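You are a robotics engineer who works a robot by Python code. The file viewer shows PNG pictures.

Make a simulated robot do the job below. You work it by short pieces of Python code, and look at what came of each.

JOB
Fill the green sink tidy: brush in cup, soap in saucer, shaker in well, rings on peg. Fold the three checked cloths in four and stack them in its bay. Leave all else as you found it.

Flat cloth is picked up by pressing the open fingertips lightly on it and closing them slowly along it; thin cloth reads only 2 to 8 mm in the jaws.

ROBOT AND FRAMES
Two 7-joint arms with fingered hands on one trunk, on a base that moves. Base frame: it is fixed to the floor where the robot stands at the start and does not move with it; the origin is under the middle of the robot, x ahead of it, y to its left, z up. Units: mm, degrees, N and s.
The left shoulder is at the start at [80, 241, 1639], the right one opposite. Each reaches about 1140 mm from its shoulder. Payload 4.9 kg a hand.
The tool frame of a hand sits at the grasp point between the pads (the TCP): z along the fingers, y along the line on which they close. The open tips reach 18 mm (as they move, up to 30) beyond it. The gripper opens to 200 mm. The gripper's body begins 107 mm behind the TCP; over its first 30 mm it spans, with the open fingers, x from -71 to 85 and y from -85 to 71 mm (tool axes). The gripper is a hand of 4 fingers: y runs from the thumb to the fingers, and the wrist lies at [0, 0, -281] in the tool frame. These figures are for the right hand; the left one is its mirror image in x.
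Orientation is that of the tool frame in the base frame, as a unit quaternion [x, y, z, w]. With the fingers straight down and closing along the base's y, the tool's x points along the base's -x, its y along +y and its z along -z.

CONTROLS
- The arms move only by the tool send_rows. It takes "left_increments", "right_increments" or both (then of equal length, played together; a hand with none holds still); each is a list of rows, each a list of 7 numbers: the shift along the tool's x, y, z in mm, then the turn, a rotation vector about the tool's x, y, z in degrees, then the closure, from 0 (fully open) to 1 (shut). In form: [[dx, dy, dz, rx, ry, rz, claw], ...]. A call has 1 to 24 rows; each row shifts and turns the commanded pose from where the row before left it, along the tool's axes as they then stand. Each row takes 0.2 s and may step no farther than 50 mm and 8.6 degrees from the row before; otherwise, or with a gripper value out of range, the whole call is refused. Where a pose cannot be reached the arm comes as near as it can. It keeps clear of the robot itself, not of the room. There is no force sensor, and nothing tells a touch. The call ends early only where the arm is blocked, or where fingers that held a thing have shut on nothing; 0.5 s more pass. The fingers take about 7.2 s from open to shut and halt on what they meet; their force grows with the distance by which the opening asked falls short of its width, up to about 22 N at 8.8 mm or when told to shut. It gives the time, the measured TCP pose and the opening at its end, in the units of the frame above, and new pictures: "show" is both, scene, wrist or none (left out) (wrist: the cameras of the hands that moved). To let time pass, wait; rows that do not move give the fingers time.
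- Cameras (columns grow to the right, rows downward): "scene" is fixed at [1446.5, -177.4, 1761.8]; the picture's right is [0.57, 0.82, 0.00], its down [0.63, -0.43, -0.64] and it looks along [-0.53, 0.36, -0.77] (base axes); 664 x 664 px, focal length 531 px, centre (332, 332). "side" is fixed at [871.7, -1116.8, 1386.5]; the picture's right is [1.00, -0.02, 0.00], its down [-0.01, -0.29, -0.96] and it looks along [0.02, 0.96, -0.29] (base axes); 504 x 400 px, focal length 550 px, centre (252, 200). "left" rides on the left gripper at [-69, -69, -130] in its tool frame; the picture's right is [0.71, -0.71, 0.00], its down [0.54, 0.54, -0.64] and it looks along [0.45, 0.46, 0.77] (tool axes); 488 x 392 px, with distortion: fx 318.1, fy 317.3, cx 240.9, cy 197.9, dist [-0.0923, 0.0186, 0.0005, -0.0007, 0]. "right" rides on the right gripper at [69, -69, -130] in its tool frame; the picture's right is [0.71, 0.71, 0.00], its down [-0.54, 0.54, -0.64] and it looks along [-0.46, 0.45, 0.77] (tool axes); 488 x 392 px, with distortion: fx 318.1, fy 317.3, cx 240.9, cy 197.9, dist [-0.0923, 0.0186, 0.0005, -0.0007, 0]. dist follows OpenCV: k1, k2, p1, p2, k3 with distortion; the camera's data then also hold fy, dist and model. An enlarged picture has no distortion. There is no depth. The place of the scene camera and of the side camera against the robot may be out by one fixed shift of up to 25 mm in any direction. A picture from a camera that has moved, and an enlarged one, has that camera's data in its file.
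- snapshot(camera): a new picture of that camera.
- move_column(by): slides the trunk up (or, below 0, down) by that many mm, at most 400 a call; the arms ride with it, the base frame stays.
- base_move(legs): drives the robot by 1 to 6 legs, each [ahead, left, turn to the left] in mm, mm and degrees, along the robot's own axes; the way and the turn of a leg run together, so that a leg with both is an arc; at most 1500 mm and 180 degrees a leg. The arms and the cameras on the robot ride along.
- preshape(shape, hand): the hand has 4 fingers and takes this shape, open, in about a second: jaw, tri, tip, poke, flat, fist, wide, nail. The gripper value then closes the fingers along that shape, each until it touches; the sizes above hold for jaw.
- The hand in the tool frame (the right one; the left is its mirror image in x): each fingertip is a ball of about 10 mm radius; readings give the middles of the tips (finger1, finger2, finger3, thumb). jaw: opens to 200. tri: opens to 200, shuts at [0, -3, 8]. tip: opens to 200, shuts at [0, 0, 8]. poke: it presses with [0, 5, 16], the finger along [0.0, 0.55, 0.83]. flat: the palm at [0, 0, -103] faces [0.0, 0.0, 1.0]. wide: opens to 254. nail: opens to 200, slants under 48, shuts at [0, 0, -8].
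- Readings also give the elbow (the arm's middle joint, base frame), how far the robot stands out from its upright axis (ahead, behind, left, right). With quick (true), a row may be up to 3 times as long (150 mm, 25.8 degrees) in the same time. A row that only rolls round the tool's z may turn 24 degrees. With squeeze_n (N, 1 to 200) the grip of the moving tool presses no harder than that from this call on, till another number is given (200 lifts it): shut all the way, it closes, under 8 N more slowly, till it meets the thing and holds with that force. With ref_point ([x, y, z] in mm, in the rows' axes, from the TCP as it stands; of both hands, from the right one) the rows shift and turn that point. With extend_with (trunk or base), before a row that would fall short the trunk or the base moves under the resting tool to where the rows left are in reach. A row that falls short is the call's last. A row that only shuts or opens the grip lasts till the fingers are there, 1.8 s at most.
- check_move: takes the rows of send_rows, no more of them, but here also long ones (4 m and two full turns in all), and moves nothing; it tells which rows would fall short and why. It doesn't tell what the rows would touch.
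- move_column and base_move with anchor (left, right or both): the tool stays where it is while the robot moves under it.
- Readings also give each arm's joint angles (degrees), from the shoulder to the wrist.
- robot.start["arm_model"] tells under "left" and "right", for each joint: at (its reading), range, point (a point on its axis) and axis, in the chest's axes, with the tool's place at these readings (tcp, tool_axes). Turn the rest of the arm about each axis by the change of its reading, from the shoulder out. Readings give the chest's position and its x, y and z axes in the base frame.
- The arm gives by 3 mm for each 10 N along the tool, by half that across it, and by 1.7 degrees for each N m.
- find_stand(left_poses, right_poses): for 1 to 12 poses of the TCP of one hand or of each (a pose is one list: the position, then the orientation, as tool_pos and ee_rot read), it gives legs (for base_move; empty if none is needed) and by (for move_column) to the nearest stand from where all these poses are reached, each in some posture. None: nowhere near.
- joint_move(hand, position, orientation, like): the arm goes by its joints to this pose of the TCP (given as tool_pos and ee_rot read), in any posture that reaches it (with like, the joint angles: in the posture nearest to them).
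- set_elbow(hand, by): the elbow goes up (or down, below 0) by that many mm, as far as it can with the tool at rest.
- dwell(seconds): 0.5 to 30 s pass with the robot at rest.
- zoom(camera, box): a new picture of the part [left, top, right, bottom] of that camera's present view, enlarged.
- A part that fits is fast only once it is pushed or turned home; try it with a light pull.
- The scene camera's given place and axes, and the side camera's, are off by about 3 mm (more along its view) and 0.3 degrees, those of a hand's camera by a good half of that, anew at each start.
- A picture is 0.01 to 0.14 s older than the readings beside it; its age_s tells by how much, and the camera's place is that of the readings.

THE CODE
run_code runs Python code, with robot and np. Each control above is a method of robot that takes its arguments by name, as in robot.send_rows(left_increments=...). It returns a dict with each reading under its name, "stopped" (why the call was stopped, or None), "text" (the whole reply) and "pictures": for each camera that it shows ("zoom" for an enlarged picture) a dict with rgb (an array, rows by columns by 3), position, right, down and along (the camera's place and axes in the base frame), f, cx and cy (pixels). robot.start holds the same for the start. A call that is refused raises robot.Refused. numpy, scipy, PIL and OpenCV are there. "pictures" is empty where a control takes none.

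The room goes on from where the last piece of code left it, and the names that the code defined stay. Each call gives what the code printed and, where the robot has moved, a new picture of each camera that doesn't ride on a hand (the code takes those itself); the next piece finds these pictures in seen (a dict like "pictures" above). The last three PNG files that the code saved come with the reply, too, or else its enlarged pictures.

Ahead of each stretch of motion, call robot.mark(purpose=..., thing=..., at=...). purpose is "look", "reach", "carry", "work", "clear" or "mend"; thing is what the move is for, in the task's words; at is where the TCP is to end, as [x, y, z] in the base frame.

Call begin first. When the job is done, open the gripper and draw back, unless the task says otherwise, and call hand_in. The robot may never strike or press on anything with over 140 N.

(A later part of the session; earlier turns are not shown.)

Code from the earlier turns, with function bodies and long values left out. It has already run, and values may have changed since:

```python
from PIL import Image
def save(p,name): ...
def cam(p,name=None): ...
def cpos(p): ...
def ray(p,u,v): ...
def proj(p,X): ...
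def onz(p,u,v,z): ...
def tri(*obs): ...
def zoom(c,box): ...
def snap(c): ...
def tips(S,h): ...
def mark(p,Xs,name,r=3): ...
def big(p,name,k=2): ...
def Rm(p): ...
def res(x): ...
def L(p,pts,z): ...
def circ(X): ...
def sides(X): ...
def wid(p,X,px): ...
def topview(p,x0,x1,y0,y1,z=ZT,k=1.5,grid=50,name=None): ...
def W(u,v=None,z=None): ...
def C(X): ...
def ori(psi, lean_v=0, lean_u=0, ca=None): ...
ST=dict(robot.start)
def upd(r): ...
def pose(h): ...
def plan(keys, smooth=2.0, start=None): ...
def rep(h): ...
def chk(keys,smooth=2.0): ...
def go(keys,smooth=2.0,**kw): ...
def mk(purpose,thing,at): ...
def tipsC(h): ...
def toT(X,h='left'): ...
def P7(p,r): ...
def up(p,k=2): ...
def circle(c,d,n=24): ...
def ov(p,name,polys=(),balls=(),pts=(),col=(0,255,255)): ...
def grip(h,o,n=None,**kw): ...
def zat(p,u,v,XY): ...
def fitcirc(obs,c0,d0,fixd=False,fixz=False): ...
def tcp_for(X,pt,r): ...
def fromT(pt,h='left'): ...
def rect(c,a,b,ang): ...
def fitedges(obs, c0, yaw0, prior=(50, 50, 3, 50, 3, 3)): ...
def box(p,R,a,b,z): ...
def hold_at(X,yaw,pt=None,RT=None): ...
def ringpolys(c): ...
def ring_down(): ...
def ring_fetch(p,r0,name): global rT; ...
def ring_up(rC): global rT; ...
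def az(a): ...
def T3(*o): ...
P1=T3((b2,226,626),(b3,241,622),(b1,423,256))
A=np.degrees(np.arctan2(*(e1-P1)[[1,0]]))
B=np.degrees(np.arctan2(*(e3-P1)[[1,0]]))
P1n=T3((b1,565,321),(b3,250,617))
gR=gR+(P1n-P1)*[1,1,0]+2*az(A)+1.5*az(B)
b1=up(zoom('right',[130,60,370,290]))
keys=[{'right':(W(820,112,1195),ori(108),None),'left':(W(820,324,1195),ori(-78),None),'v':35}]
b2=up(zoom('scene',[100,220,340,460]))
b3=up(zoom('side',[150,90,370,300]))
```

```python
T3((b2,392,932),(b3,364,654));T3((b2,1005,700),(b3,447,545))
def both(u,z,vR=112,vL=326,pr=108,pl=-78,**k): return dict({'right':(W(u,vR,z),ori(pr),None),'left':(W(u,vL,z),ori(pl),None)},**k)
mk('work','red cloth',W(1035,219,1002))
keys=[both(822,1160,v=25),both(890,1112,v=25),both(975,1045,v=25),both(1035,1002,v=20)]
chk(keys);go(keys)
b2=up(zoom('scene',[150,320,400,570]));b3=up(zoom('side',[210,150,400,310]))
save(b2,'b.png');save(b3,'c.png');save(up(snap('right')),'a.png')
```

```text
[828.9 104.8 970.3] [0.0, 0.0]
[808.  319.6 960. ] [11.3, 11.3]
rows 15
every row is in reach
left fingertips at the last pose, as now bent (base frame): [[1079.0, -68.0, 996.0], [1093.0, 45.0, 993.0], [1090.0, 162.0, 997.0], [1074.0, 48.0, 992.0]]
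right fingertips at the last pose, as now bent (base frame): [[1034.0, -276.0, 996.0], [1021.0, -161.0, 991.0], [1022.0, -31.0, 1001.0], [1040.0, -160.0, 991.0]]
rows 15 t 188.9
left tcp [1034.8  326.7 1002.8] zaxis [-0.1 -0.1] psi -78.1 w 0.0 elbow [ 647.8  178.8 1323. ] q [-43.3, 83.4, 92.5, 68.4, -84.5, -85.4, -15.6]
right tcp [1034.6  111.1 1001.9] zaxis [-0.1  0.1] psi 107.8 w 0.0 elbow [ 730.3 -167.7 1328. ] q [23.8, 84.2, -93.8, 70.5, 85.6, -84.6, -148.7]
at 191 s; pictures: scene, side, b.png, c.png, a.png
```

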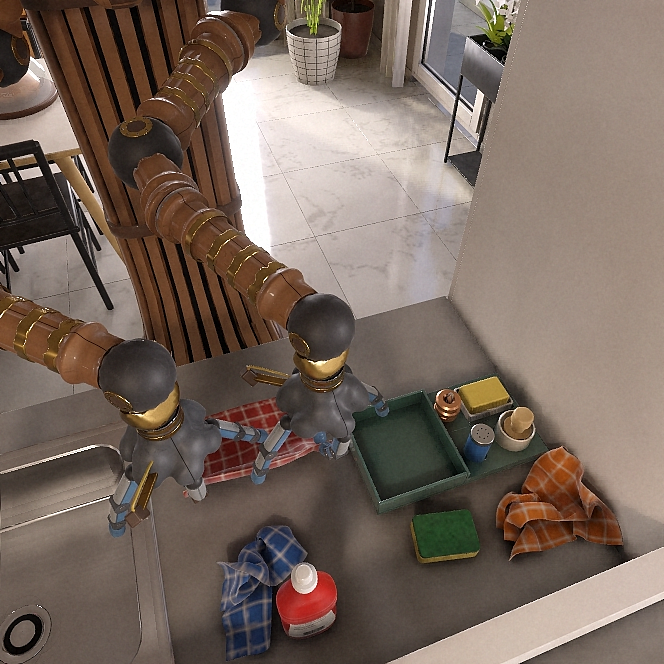

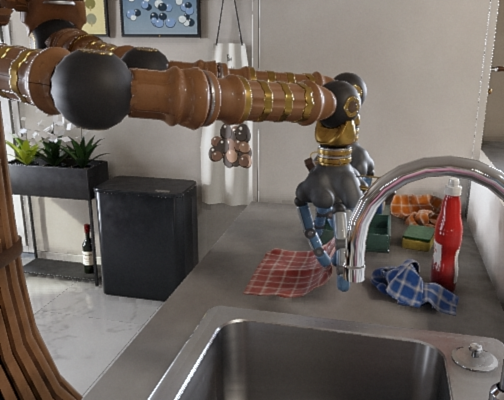

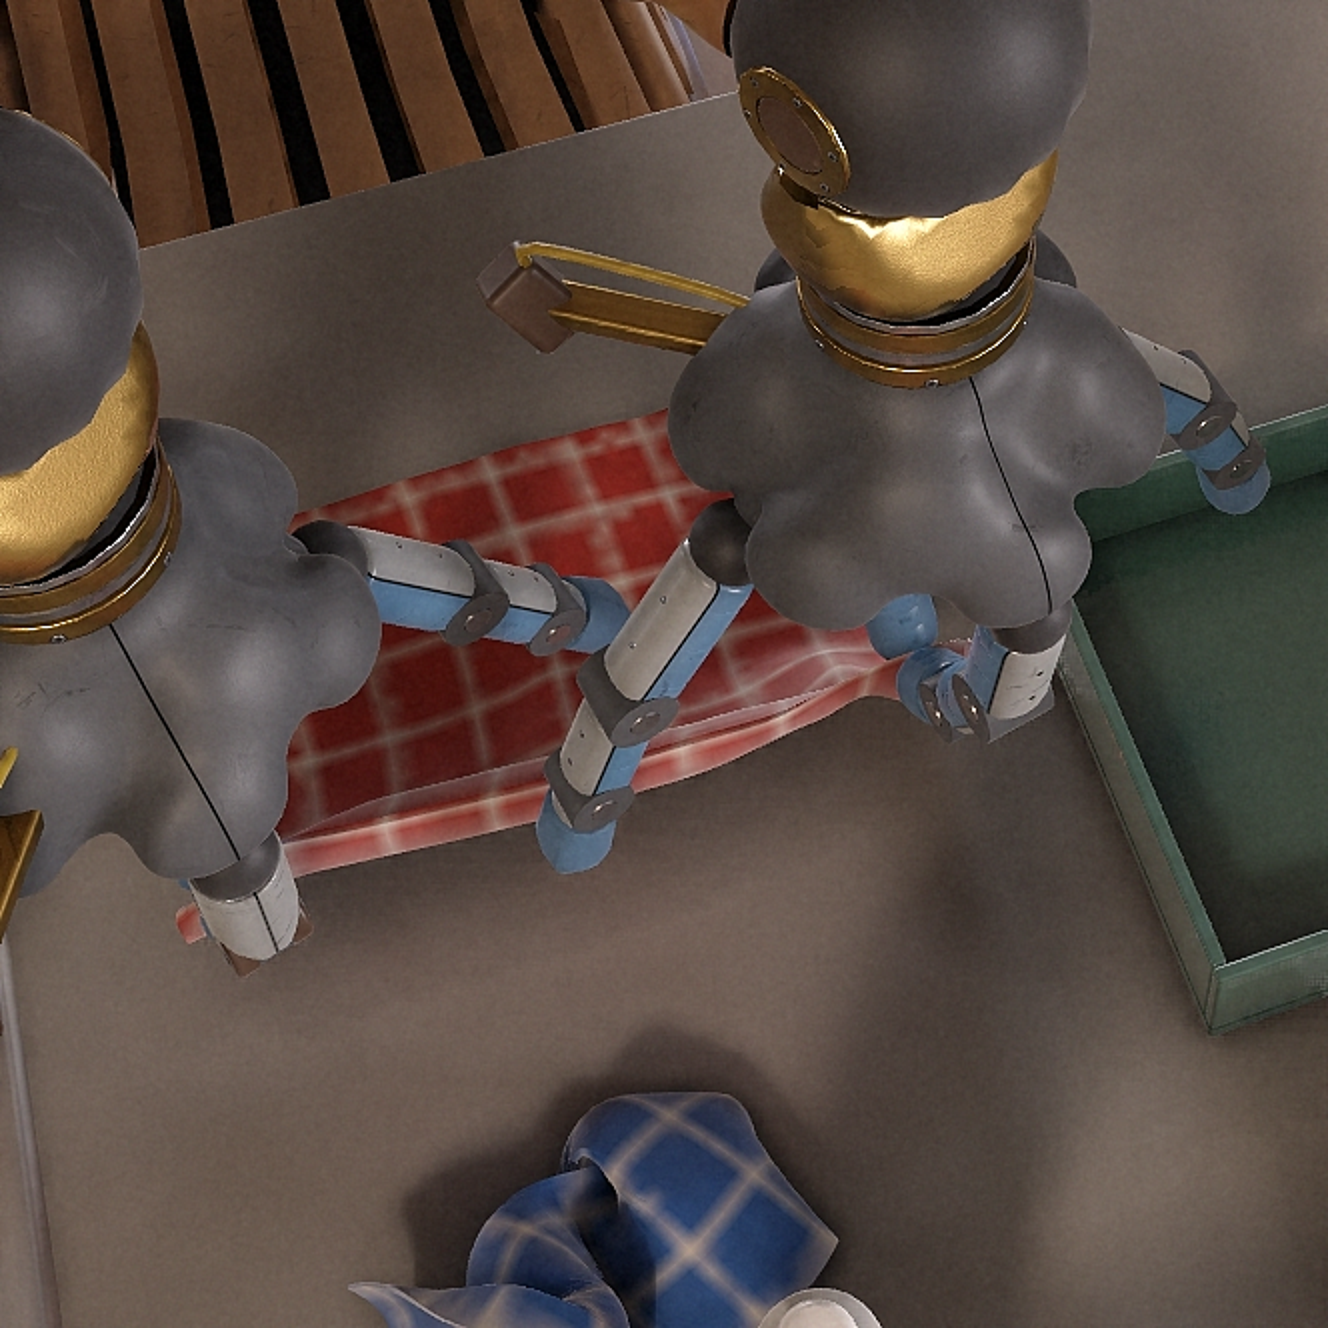

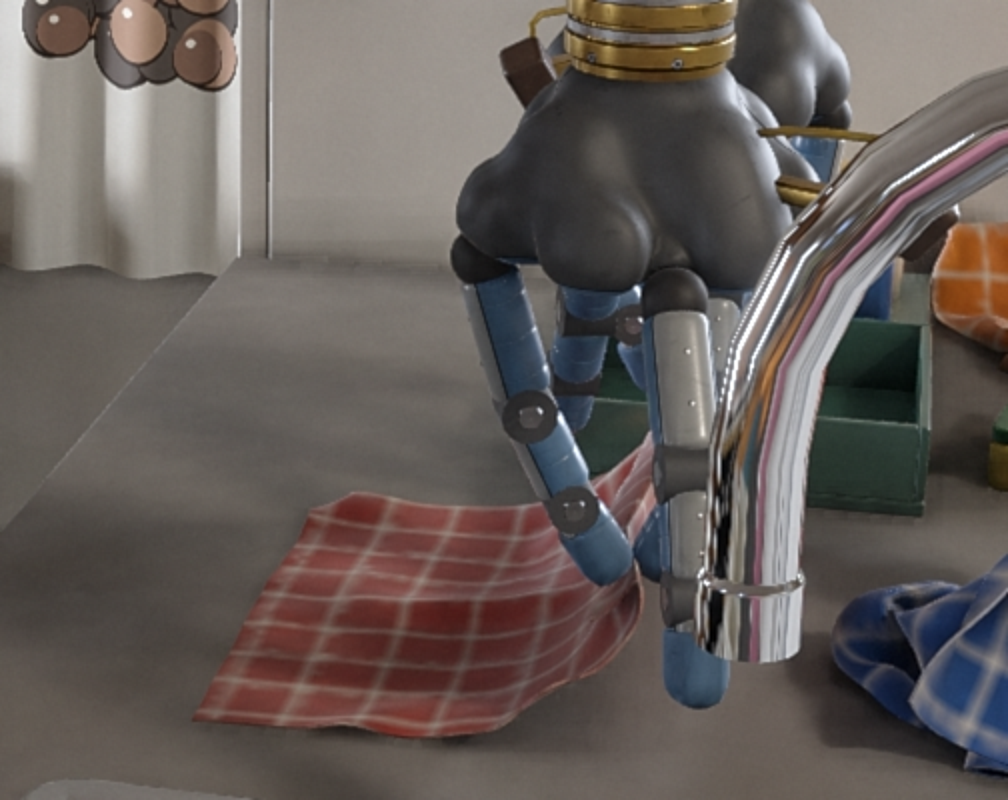

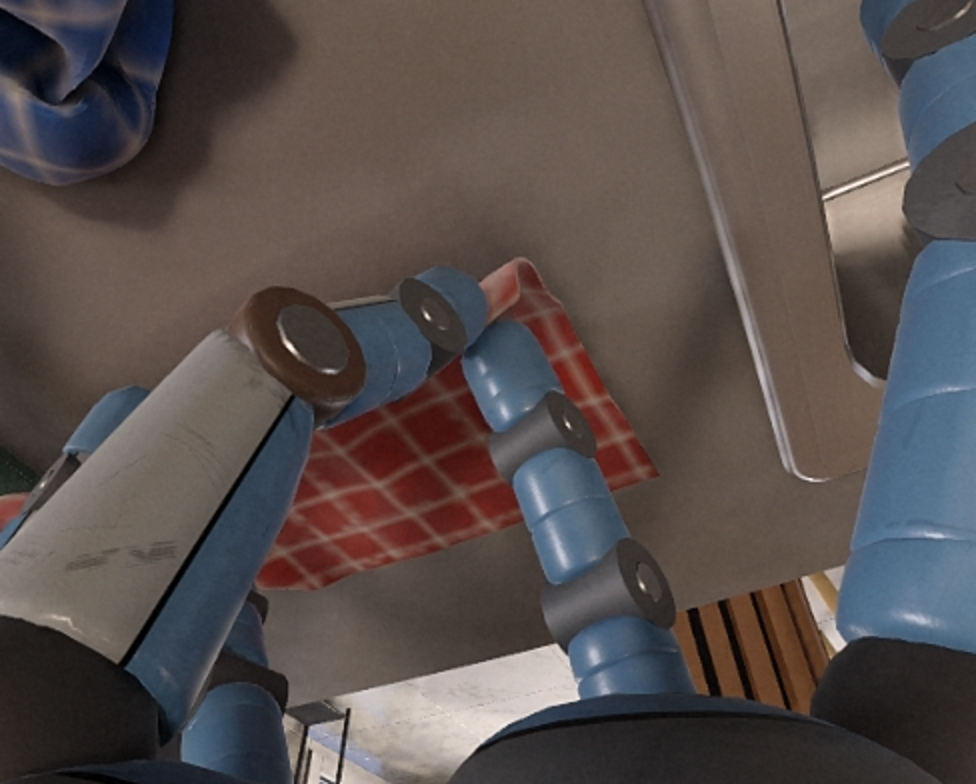

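```python
b3=up(zoom('side',[255,228,315,276]));save(b3,'c.png');b1=up(zoom('right',[105,255,185,320]));save(b1,'a.png')
```

```text
at 194 s; pictures: c.png, a.png
```

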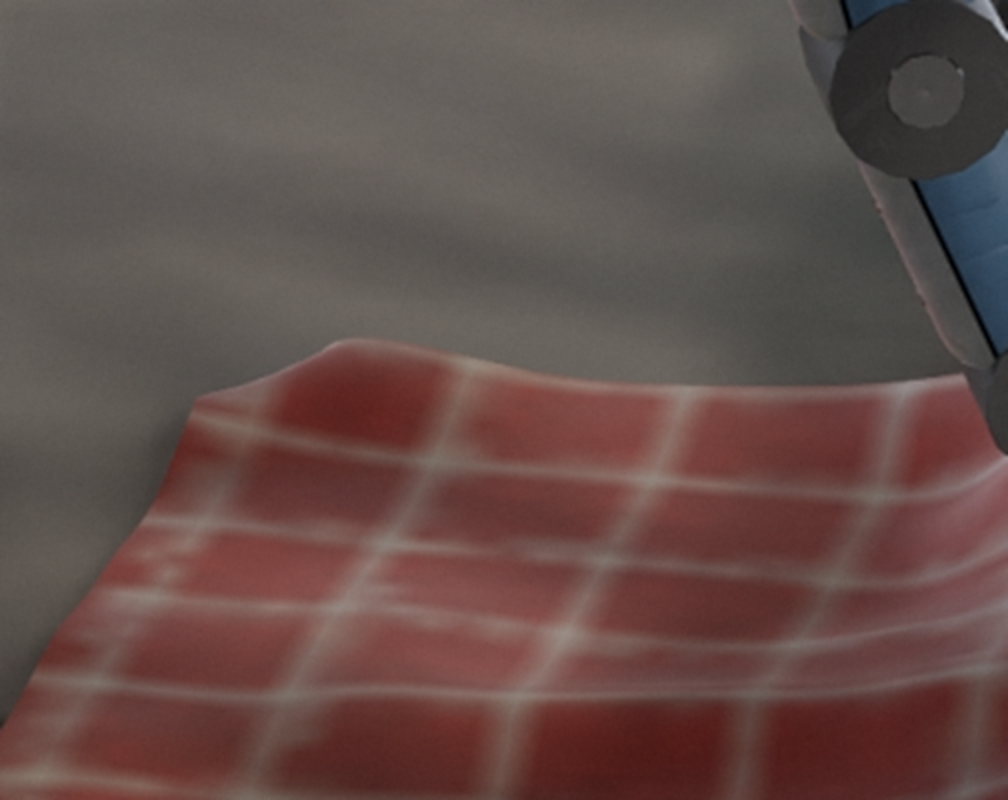

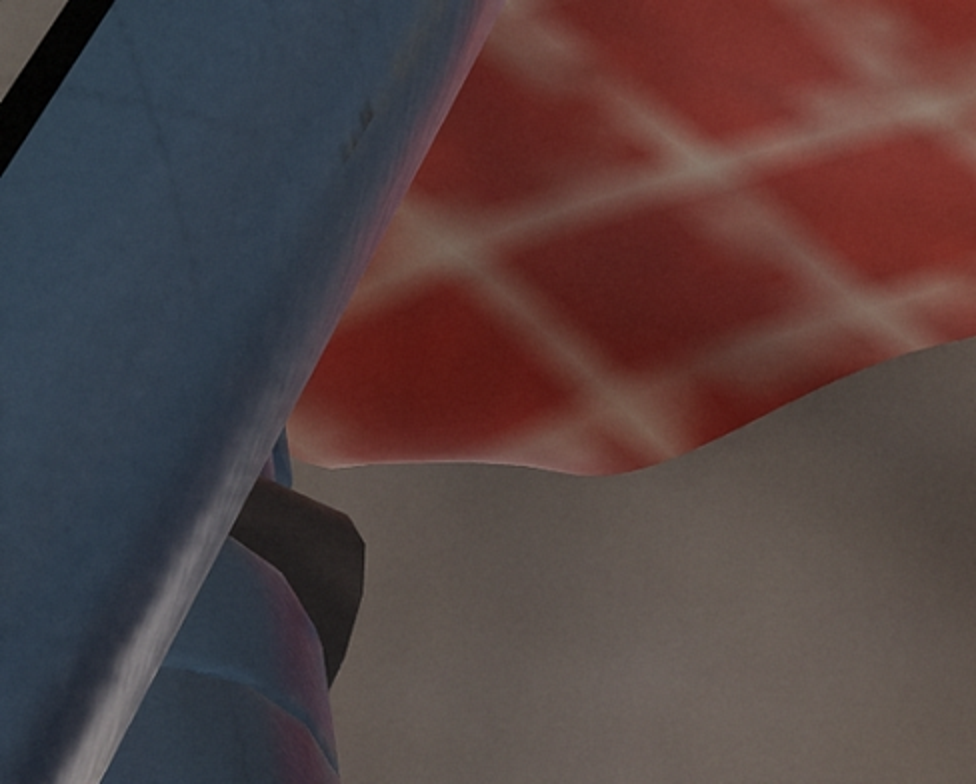

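```python
print([C(onz(b3,*q,917)) for q in[(195,400),(340,342)]])
mk('work','red cloth',W(1078,207,998))
go([both(1080,996,vR=99,vL=314,v=12)])
b3=up(zoom('side',[250,220,350,300]));save(b3,'c.png');b1=up(zoom('right',[105,230,305,390]));save(b1,'a.png');b2=up(zoom('scene',[190,370,340,520]));save(b2,'b.png')
```

```text
[array([871.9, 304.6, 917. ]), array([886.9, 331. , 917. ])]
rows 6 t 195.5
left tcp [1080.3  314.6  995.6] zaxis [0.  0.5] psi -77.6 w 0.0 elbow [ 673.8  220.9 1318. ] q [-36.8, 82.7, 90.7, 53.7, -84.7, -84.9, -6.7]
right tcp [1080.2   99.7  995.6] zaxis [0.2 0. ] psi 108.4 w 0.0 elbow [ 738.9 -134.3 1326. ] q [19.4, 84.0, -93.6, 58.2, 86.4, -83.7, -157.2]
at 197 s; pictures: scene, side, c.png, a.png, b.png
```

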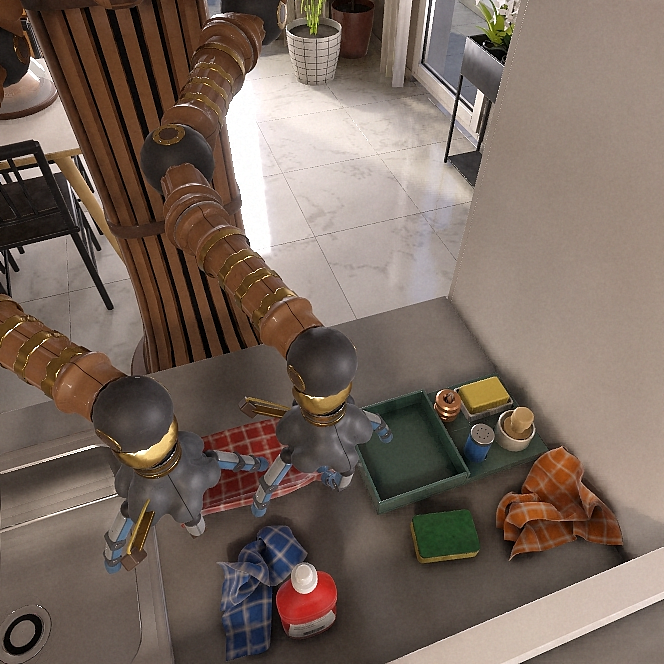

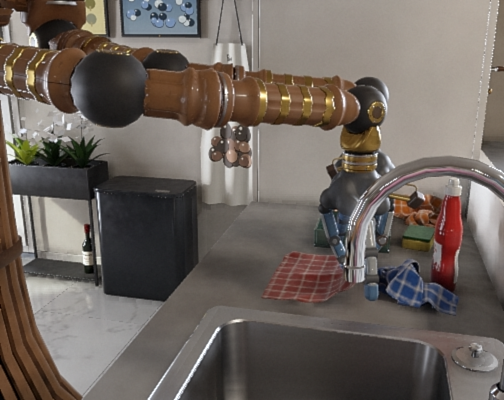

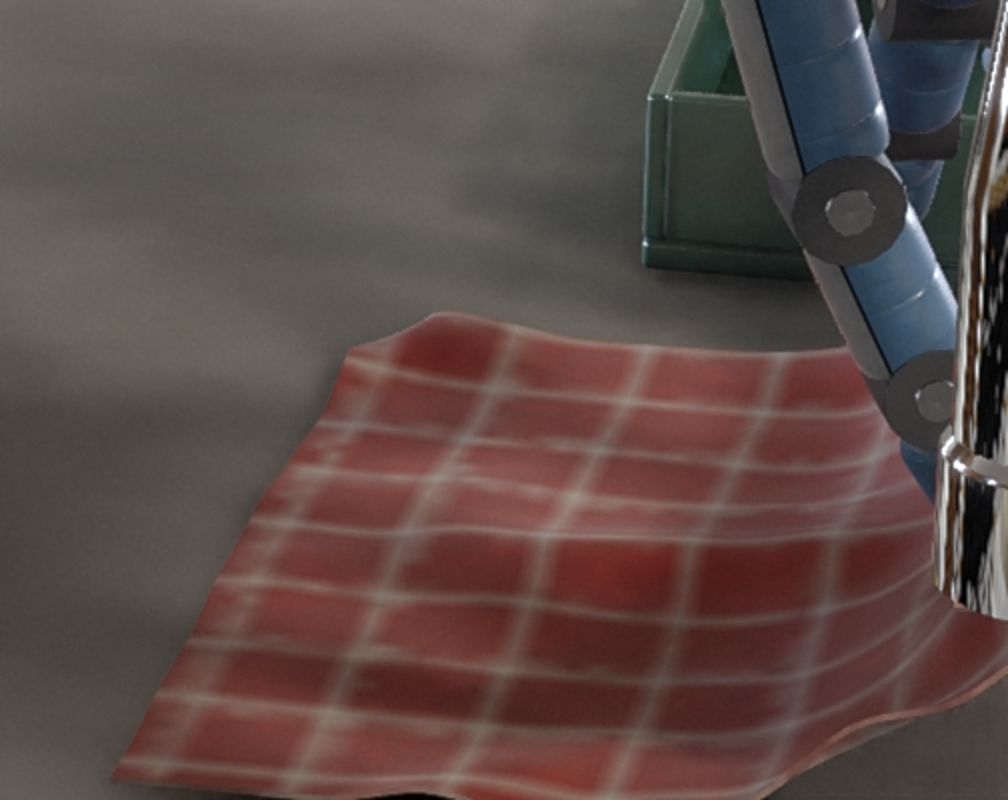

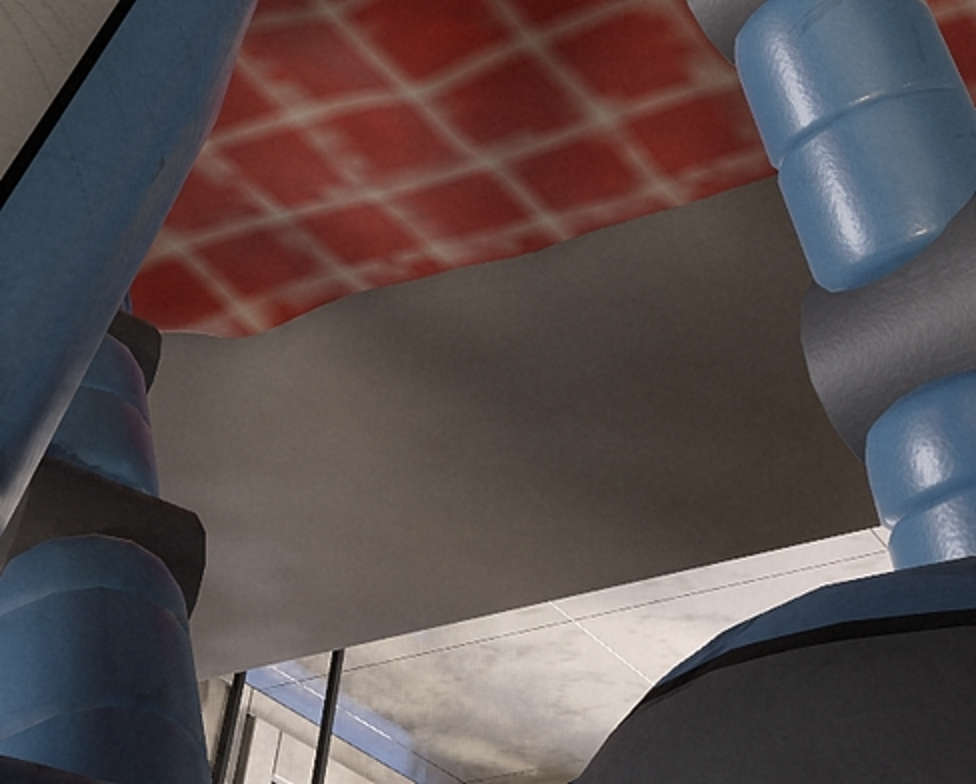

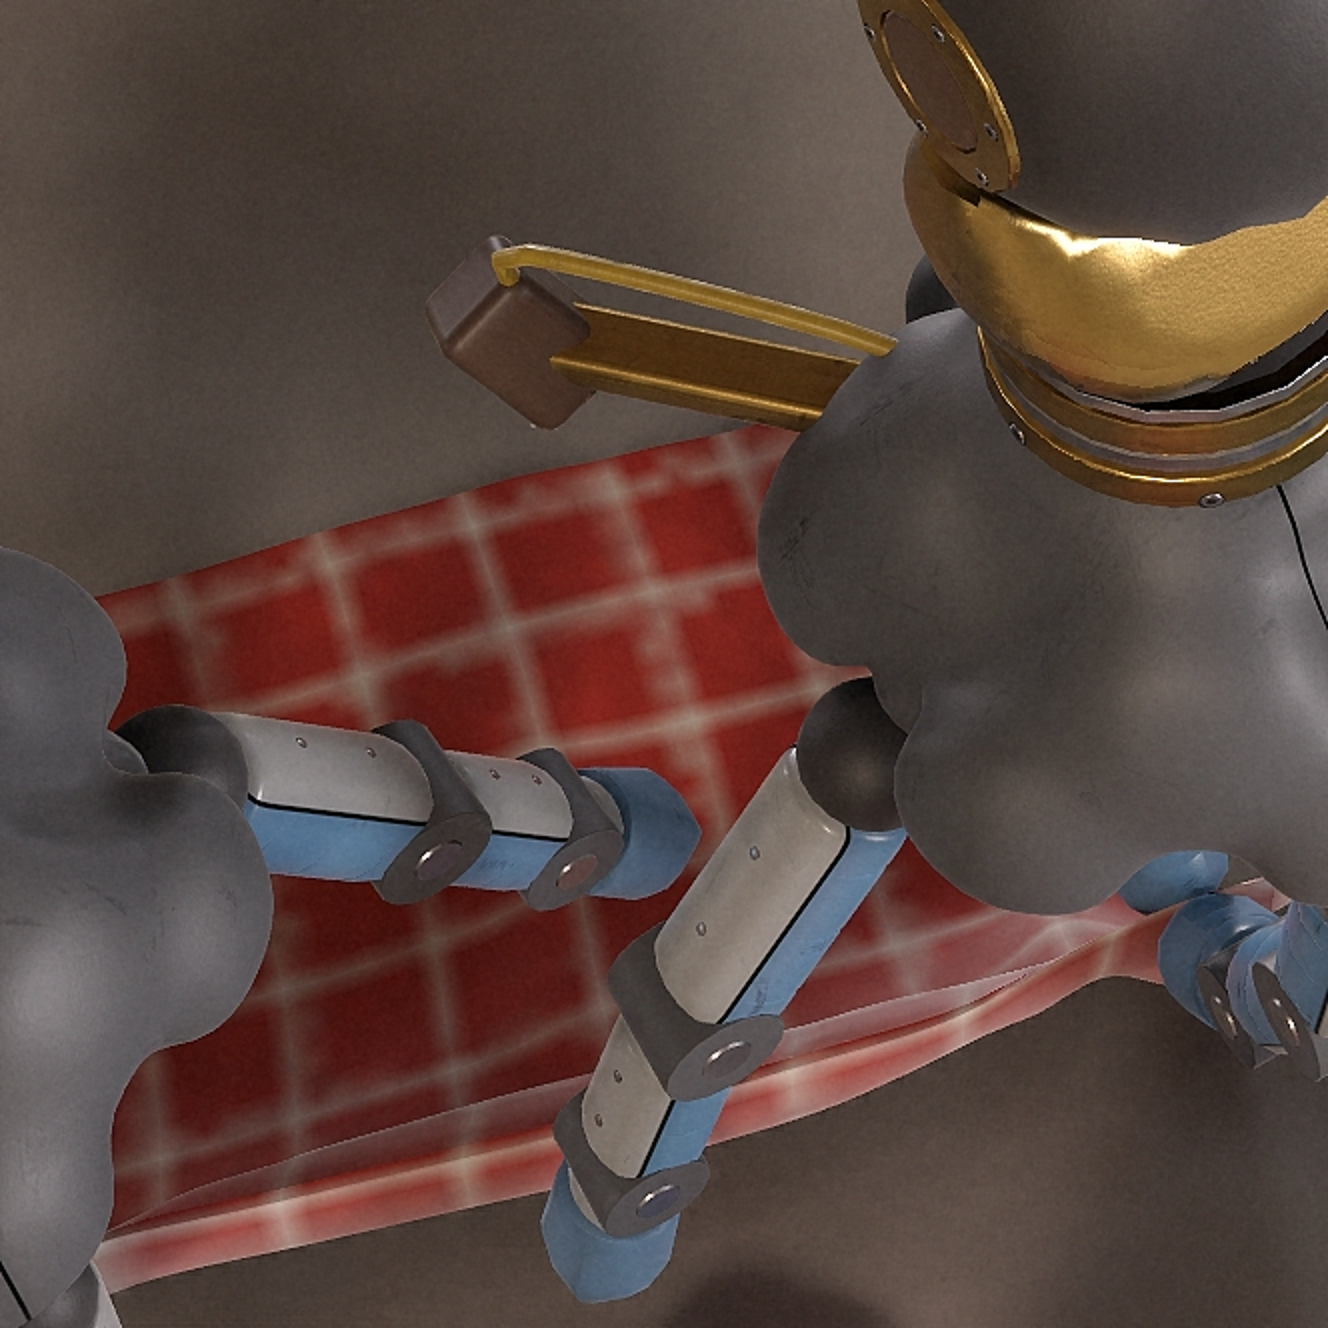

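```python
NR=C(onz(b3,112,778,912));print(NR,[C(onz(b2,*q,912)) for q in[(100,598),(320,533),(470,490),(620,457),(770,425)]],[C(onz(b3,*q,912)) for q in[(650,347),(785,352),(300,793),(630,800)]])
print([C(onz(b1,*q,912)) for q in[(778,175),(600,228),(350,295)]])
```

```text
[909.4  85.5 912. ] [array([910.3, 134.2, 912. ]), array([910.2, 179.7, 912. ]), array([910.5, 211.2, 912. ]), array([913.1, 242.5, 912. ]), array([916., 274., 912.])] [array([980.1, 328.7, 912. ]), array([1010.5,  333.6,  912. ]), array([945.6,  88.4, 912. ]), array([1007. ,  101.4,  912. ])]
[array([909. , 155.4, 912. ]), array([909.5, 202. , 912. ]), array([913.1, 272. , 912. ])]
at 197 s; pictures: none, as the robot has not moved
```

```python
mk('work','red cloth',W(938,212,936))
go([both(1040,1006,vR=102,vL=317,v=20),both(990,992,vR=104,vL=320,v=20),both(950,955,vR=105,vL=321,v=15)])
b3=up(zoom('side',[240,215,360,311]));save(b3,'c.png');b1=up(snap('right'));b4=up(snap('left'));Image.fromarray(np.vstack([b1['rgb'],b4['rgb']])).save('a.png');b2=up(zoom('scene',[170,370,350,550]));save(b2,'b.png')
```

```text
rows 11 t 199.5
left tcp [949.9 320.6 954.9] zaxis [-0.1 -0.1] psi -78.2 w 0.0 elbow [ 591.1  120.1 1294. ] q [-53.8, 80.2, 96.5, 86.4, -80.3, -83.1, -23.9]
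right tcp [949.6 105.3 955.3] zaxis [ 0.3 -0. ] psi 107.8 w 0.0 elbow [ 707.  -223.6 1304. ] q [31.6, 81.6, -98.2, 88.7, 81.2, -81.7, -137.6]
at 201 s; pictures: scene, side, c.png, a.png, b.png
```

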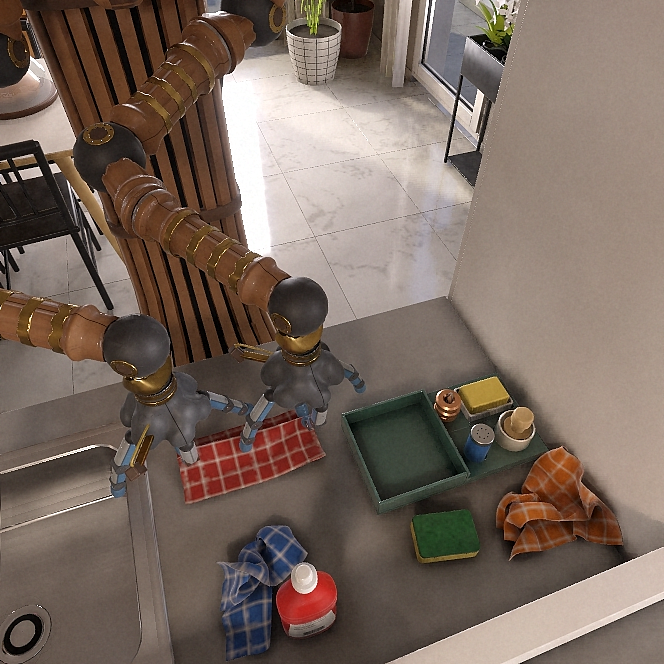

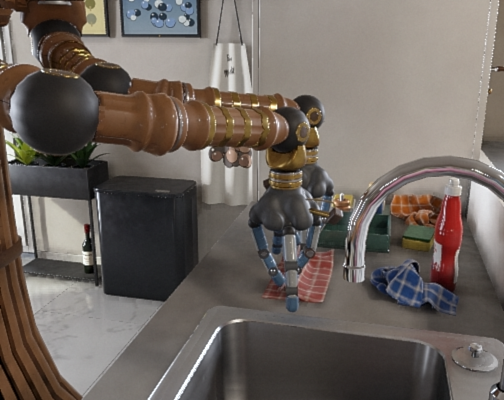

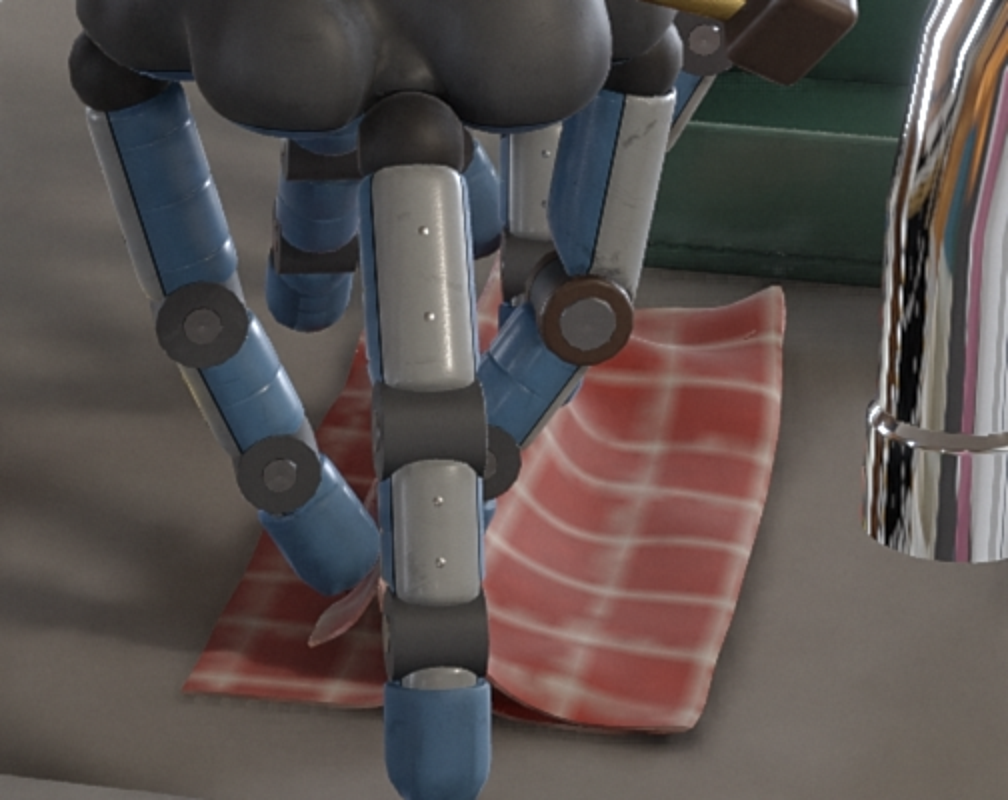

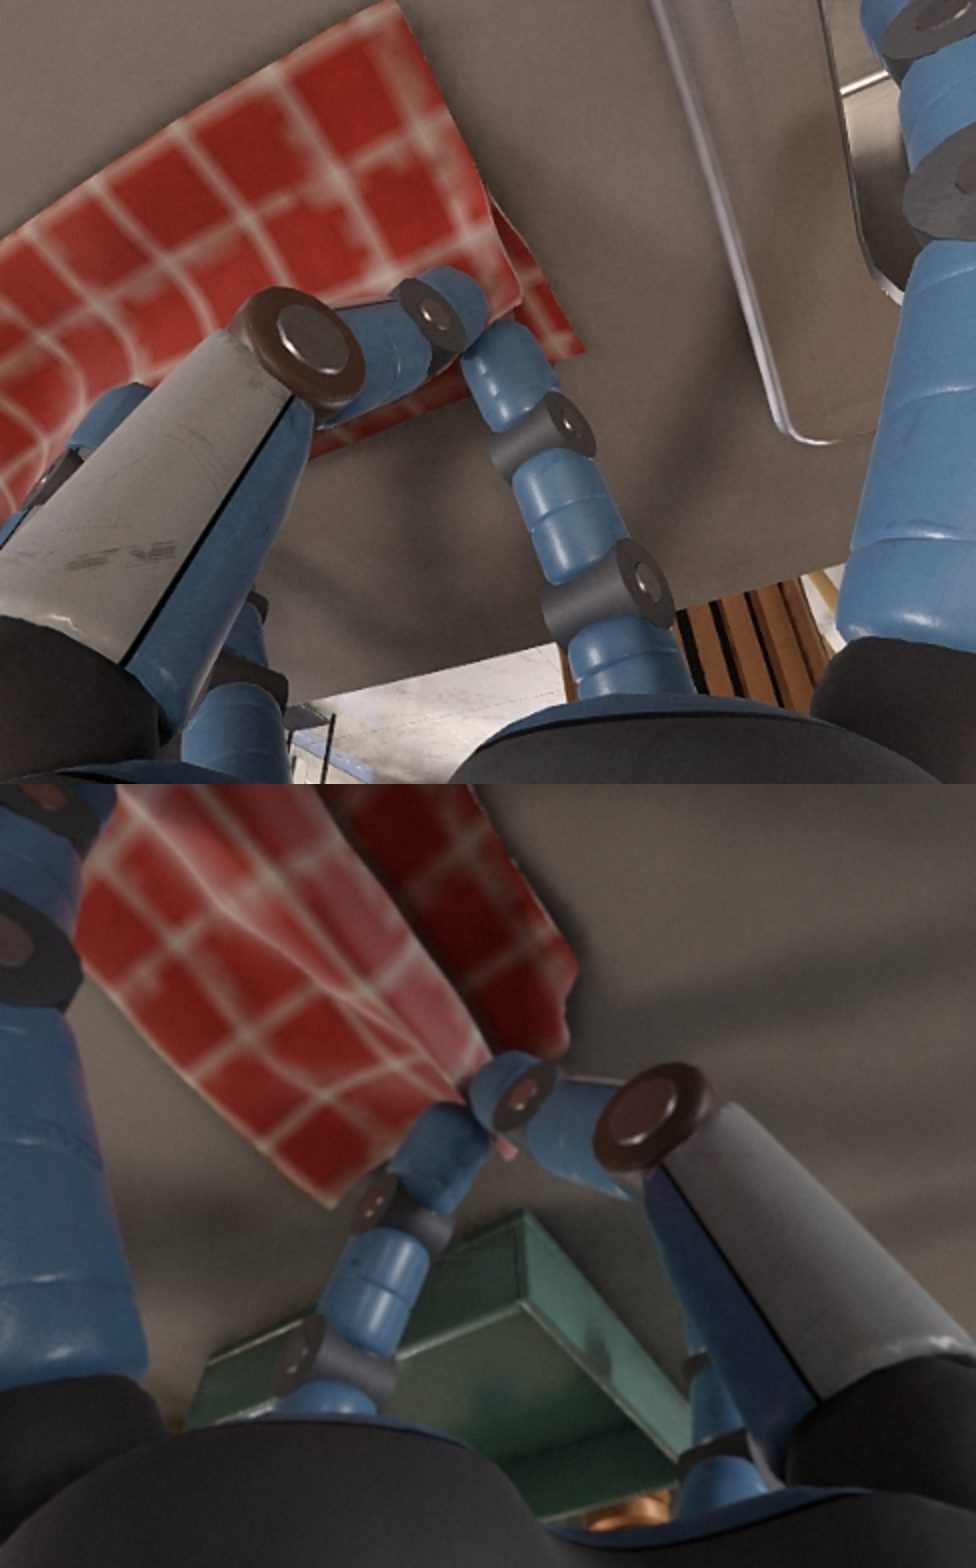

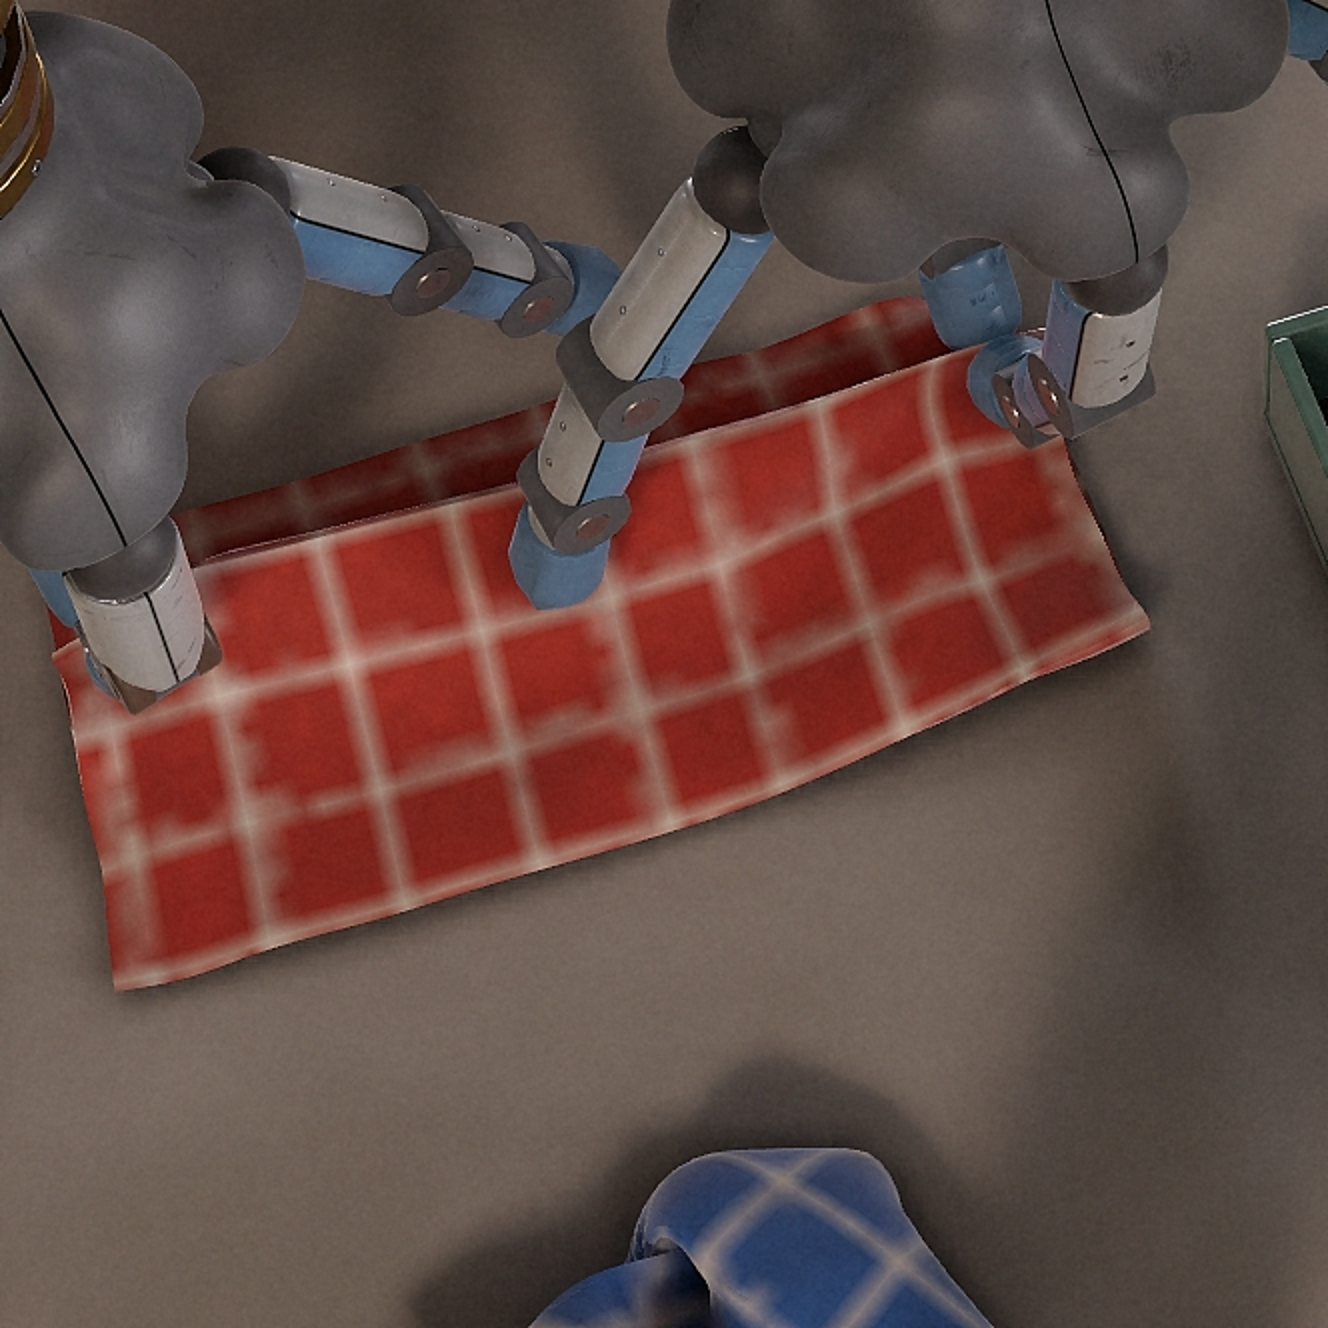

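```python
T3((b2,115,990),(b3,694,730),(b1,397,1));T3((b2,1150,628),(b3,780,288),(b4,332,424))
T3((b1,586,351),(b3,185,692));print('P4 zone',[C(onz(b4,*q,916)) for q in[(470,0),(578,182),(566,225),(565,262)]])
print('lines on the right edge');T3((b2,78,742),(b1,500,232));T3((b2,100,873),(b1,452,115));T3((b2,53,654),(b1,522,303))
T3((b2,945,458),(b4,345,212));T3((b2,985,582),(b4,325,312));T3((b2,482,632),(b1,200,310))
```

```text
[1027.4   87.8  916.3] [0.8, 0.6, 0.2]
[1021.5  334.3  924.9] [1.7, 1.7, 1.4]
[910.5  86.4 911.7] [0.6, 0.6]
P4 zone [array([910.4, 255.1, 916. ]), array([910.4, 308.1, 916. ]), array([919.2, 317.5, 916. ]), array([925.2, 327.7, 916. ])]
lines on the right edge
[967.8  90.7 924.1] [0.8, 0.8]
[998.4  89.1 916.4] [0.2, 0.2]
[955.3  91.  943.5] [0.3, 0.3]
[965.7 289.8 923.2] [11.4, 11.4]
[995.4 301.2 917.8] [0.1, 0.1]
[981.  183.2 927.7] [6.3, 6.3]
at 201 s; pictures: none, as the robot has not moved
```

```python
go([{'right':(W(952,102,934.5),ori(108),None),'left':(W(949,318,933.5),ori(-86),None),'v':7}])
print(tipsC('left'),tipsC('right'))
pr_=C(pose('right')[0]);pl_=C(pose('left')[0])
mk('clear','red cloth',W(930,210,990))
qr=np.array([952,102,931.5])-18*az(18);ql=np.array([949,318,931.5])-18*az(4)
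go([{'right':(W(*qr),ori(108),36),'left':(W(*ql),ori(-86),36),'n':9}],smooth=1.0)
print(tipsC('left'),tipsC('right'))
b1=up(snap('right'));b4=up(snap('left'));Image.fromarray(np.vstack([b1['rgb'],b4['rgb']])).save('a.png');b2=up(zoom('scene',[170,370,350,550]));save(b2,'b.png')
```

```text
rows 6 t 205.5
left tcp [949.4 318.3 933.9] zaxis [ 0.3 -0.2] psi -85.9 w 0.0 elbow [ 587.6  121.2 1279. ] q [-54.0, 78.3, 97.0, 85.8, -78.1, -82.1, -31.0]
right tcp [952.5 102.3 934.9] zaxis [-0.4  0.2] psi 107.8 w 0.0 elbow [ 705.2 -221.  1291. ] q [31.4, 79.9, -98.8, 86.7, 80.5, -80.9, -139.1]
[[957.8 202.2 928.2]
 [959.  316.7 925.2]
 [940.8 432.9 927.7]
 [940.2 317.6 924.2]] [[987.8  -8.2 927.2]
 [946.3 100.3 923. ]
 [913.3 225.3 934.8]
 [964.2 105.6 924.1]]
rows 10 t 208.0
left tcp [931.5 316.9 931.8] zaxis [0. 0.] psi -86.0 w 37.4 elbow [ 576.6  112.1 1280. ] q [-55.9, 78.3, 98.0, 88.8, -78.1, -82.0, -32.5]
right tcp [934.2  96.  931.3] zaxis [-0.2 -0.1] psi 108.1 w 36.3 elbow [ 699.3 -234.  1293. ] q [33.2, 80.2, -100.3, 90.5, 79.8, -80.3, -137.0]
[[941.6 171.3 944.3]
 [958.4 319.  924.3]
 [921.4 460.6 944.3]
 [901.6 314.8 923.7]] [[979.3 -42.8 945. ]
 [908.9  87.8 923. ]
 [891.8 226.3 936.1]
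 [960.7 105.  924. ]]
at 208 s; pictures: scene, side, a.png, b.png
```

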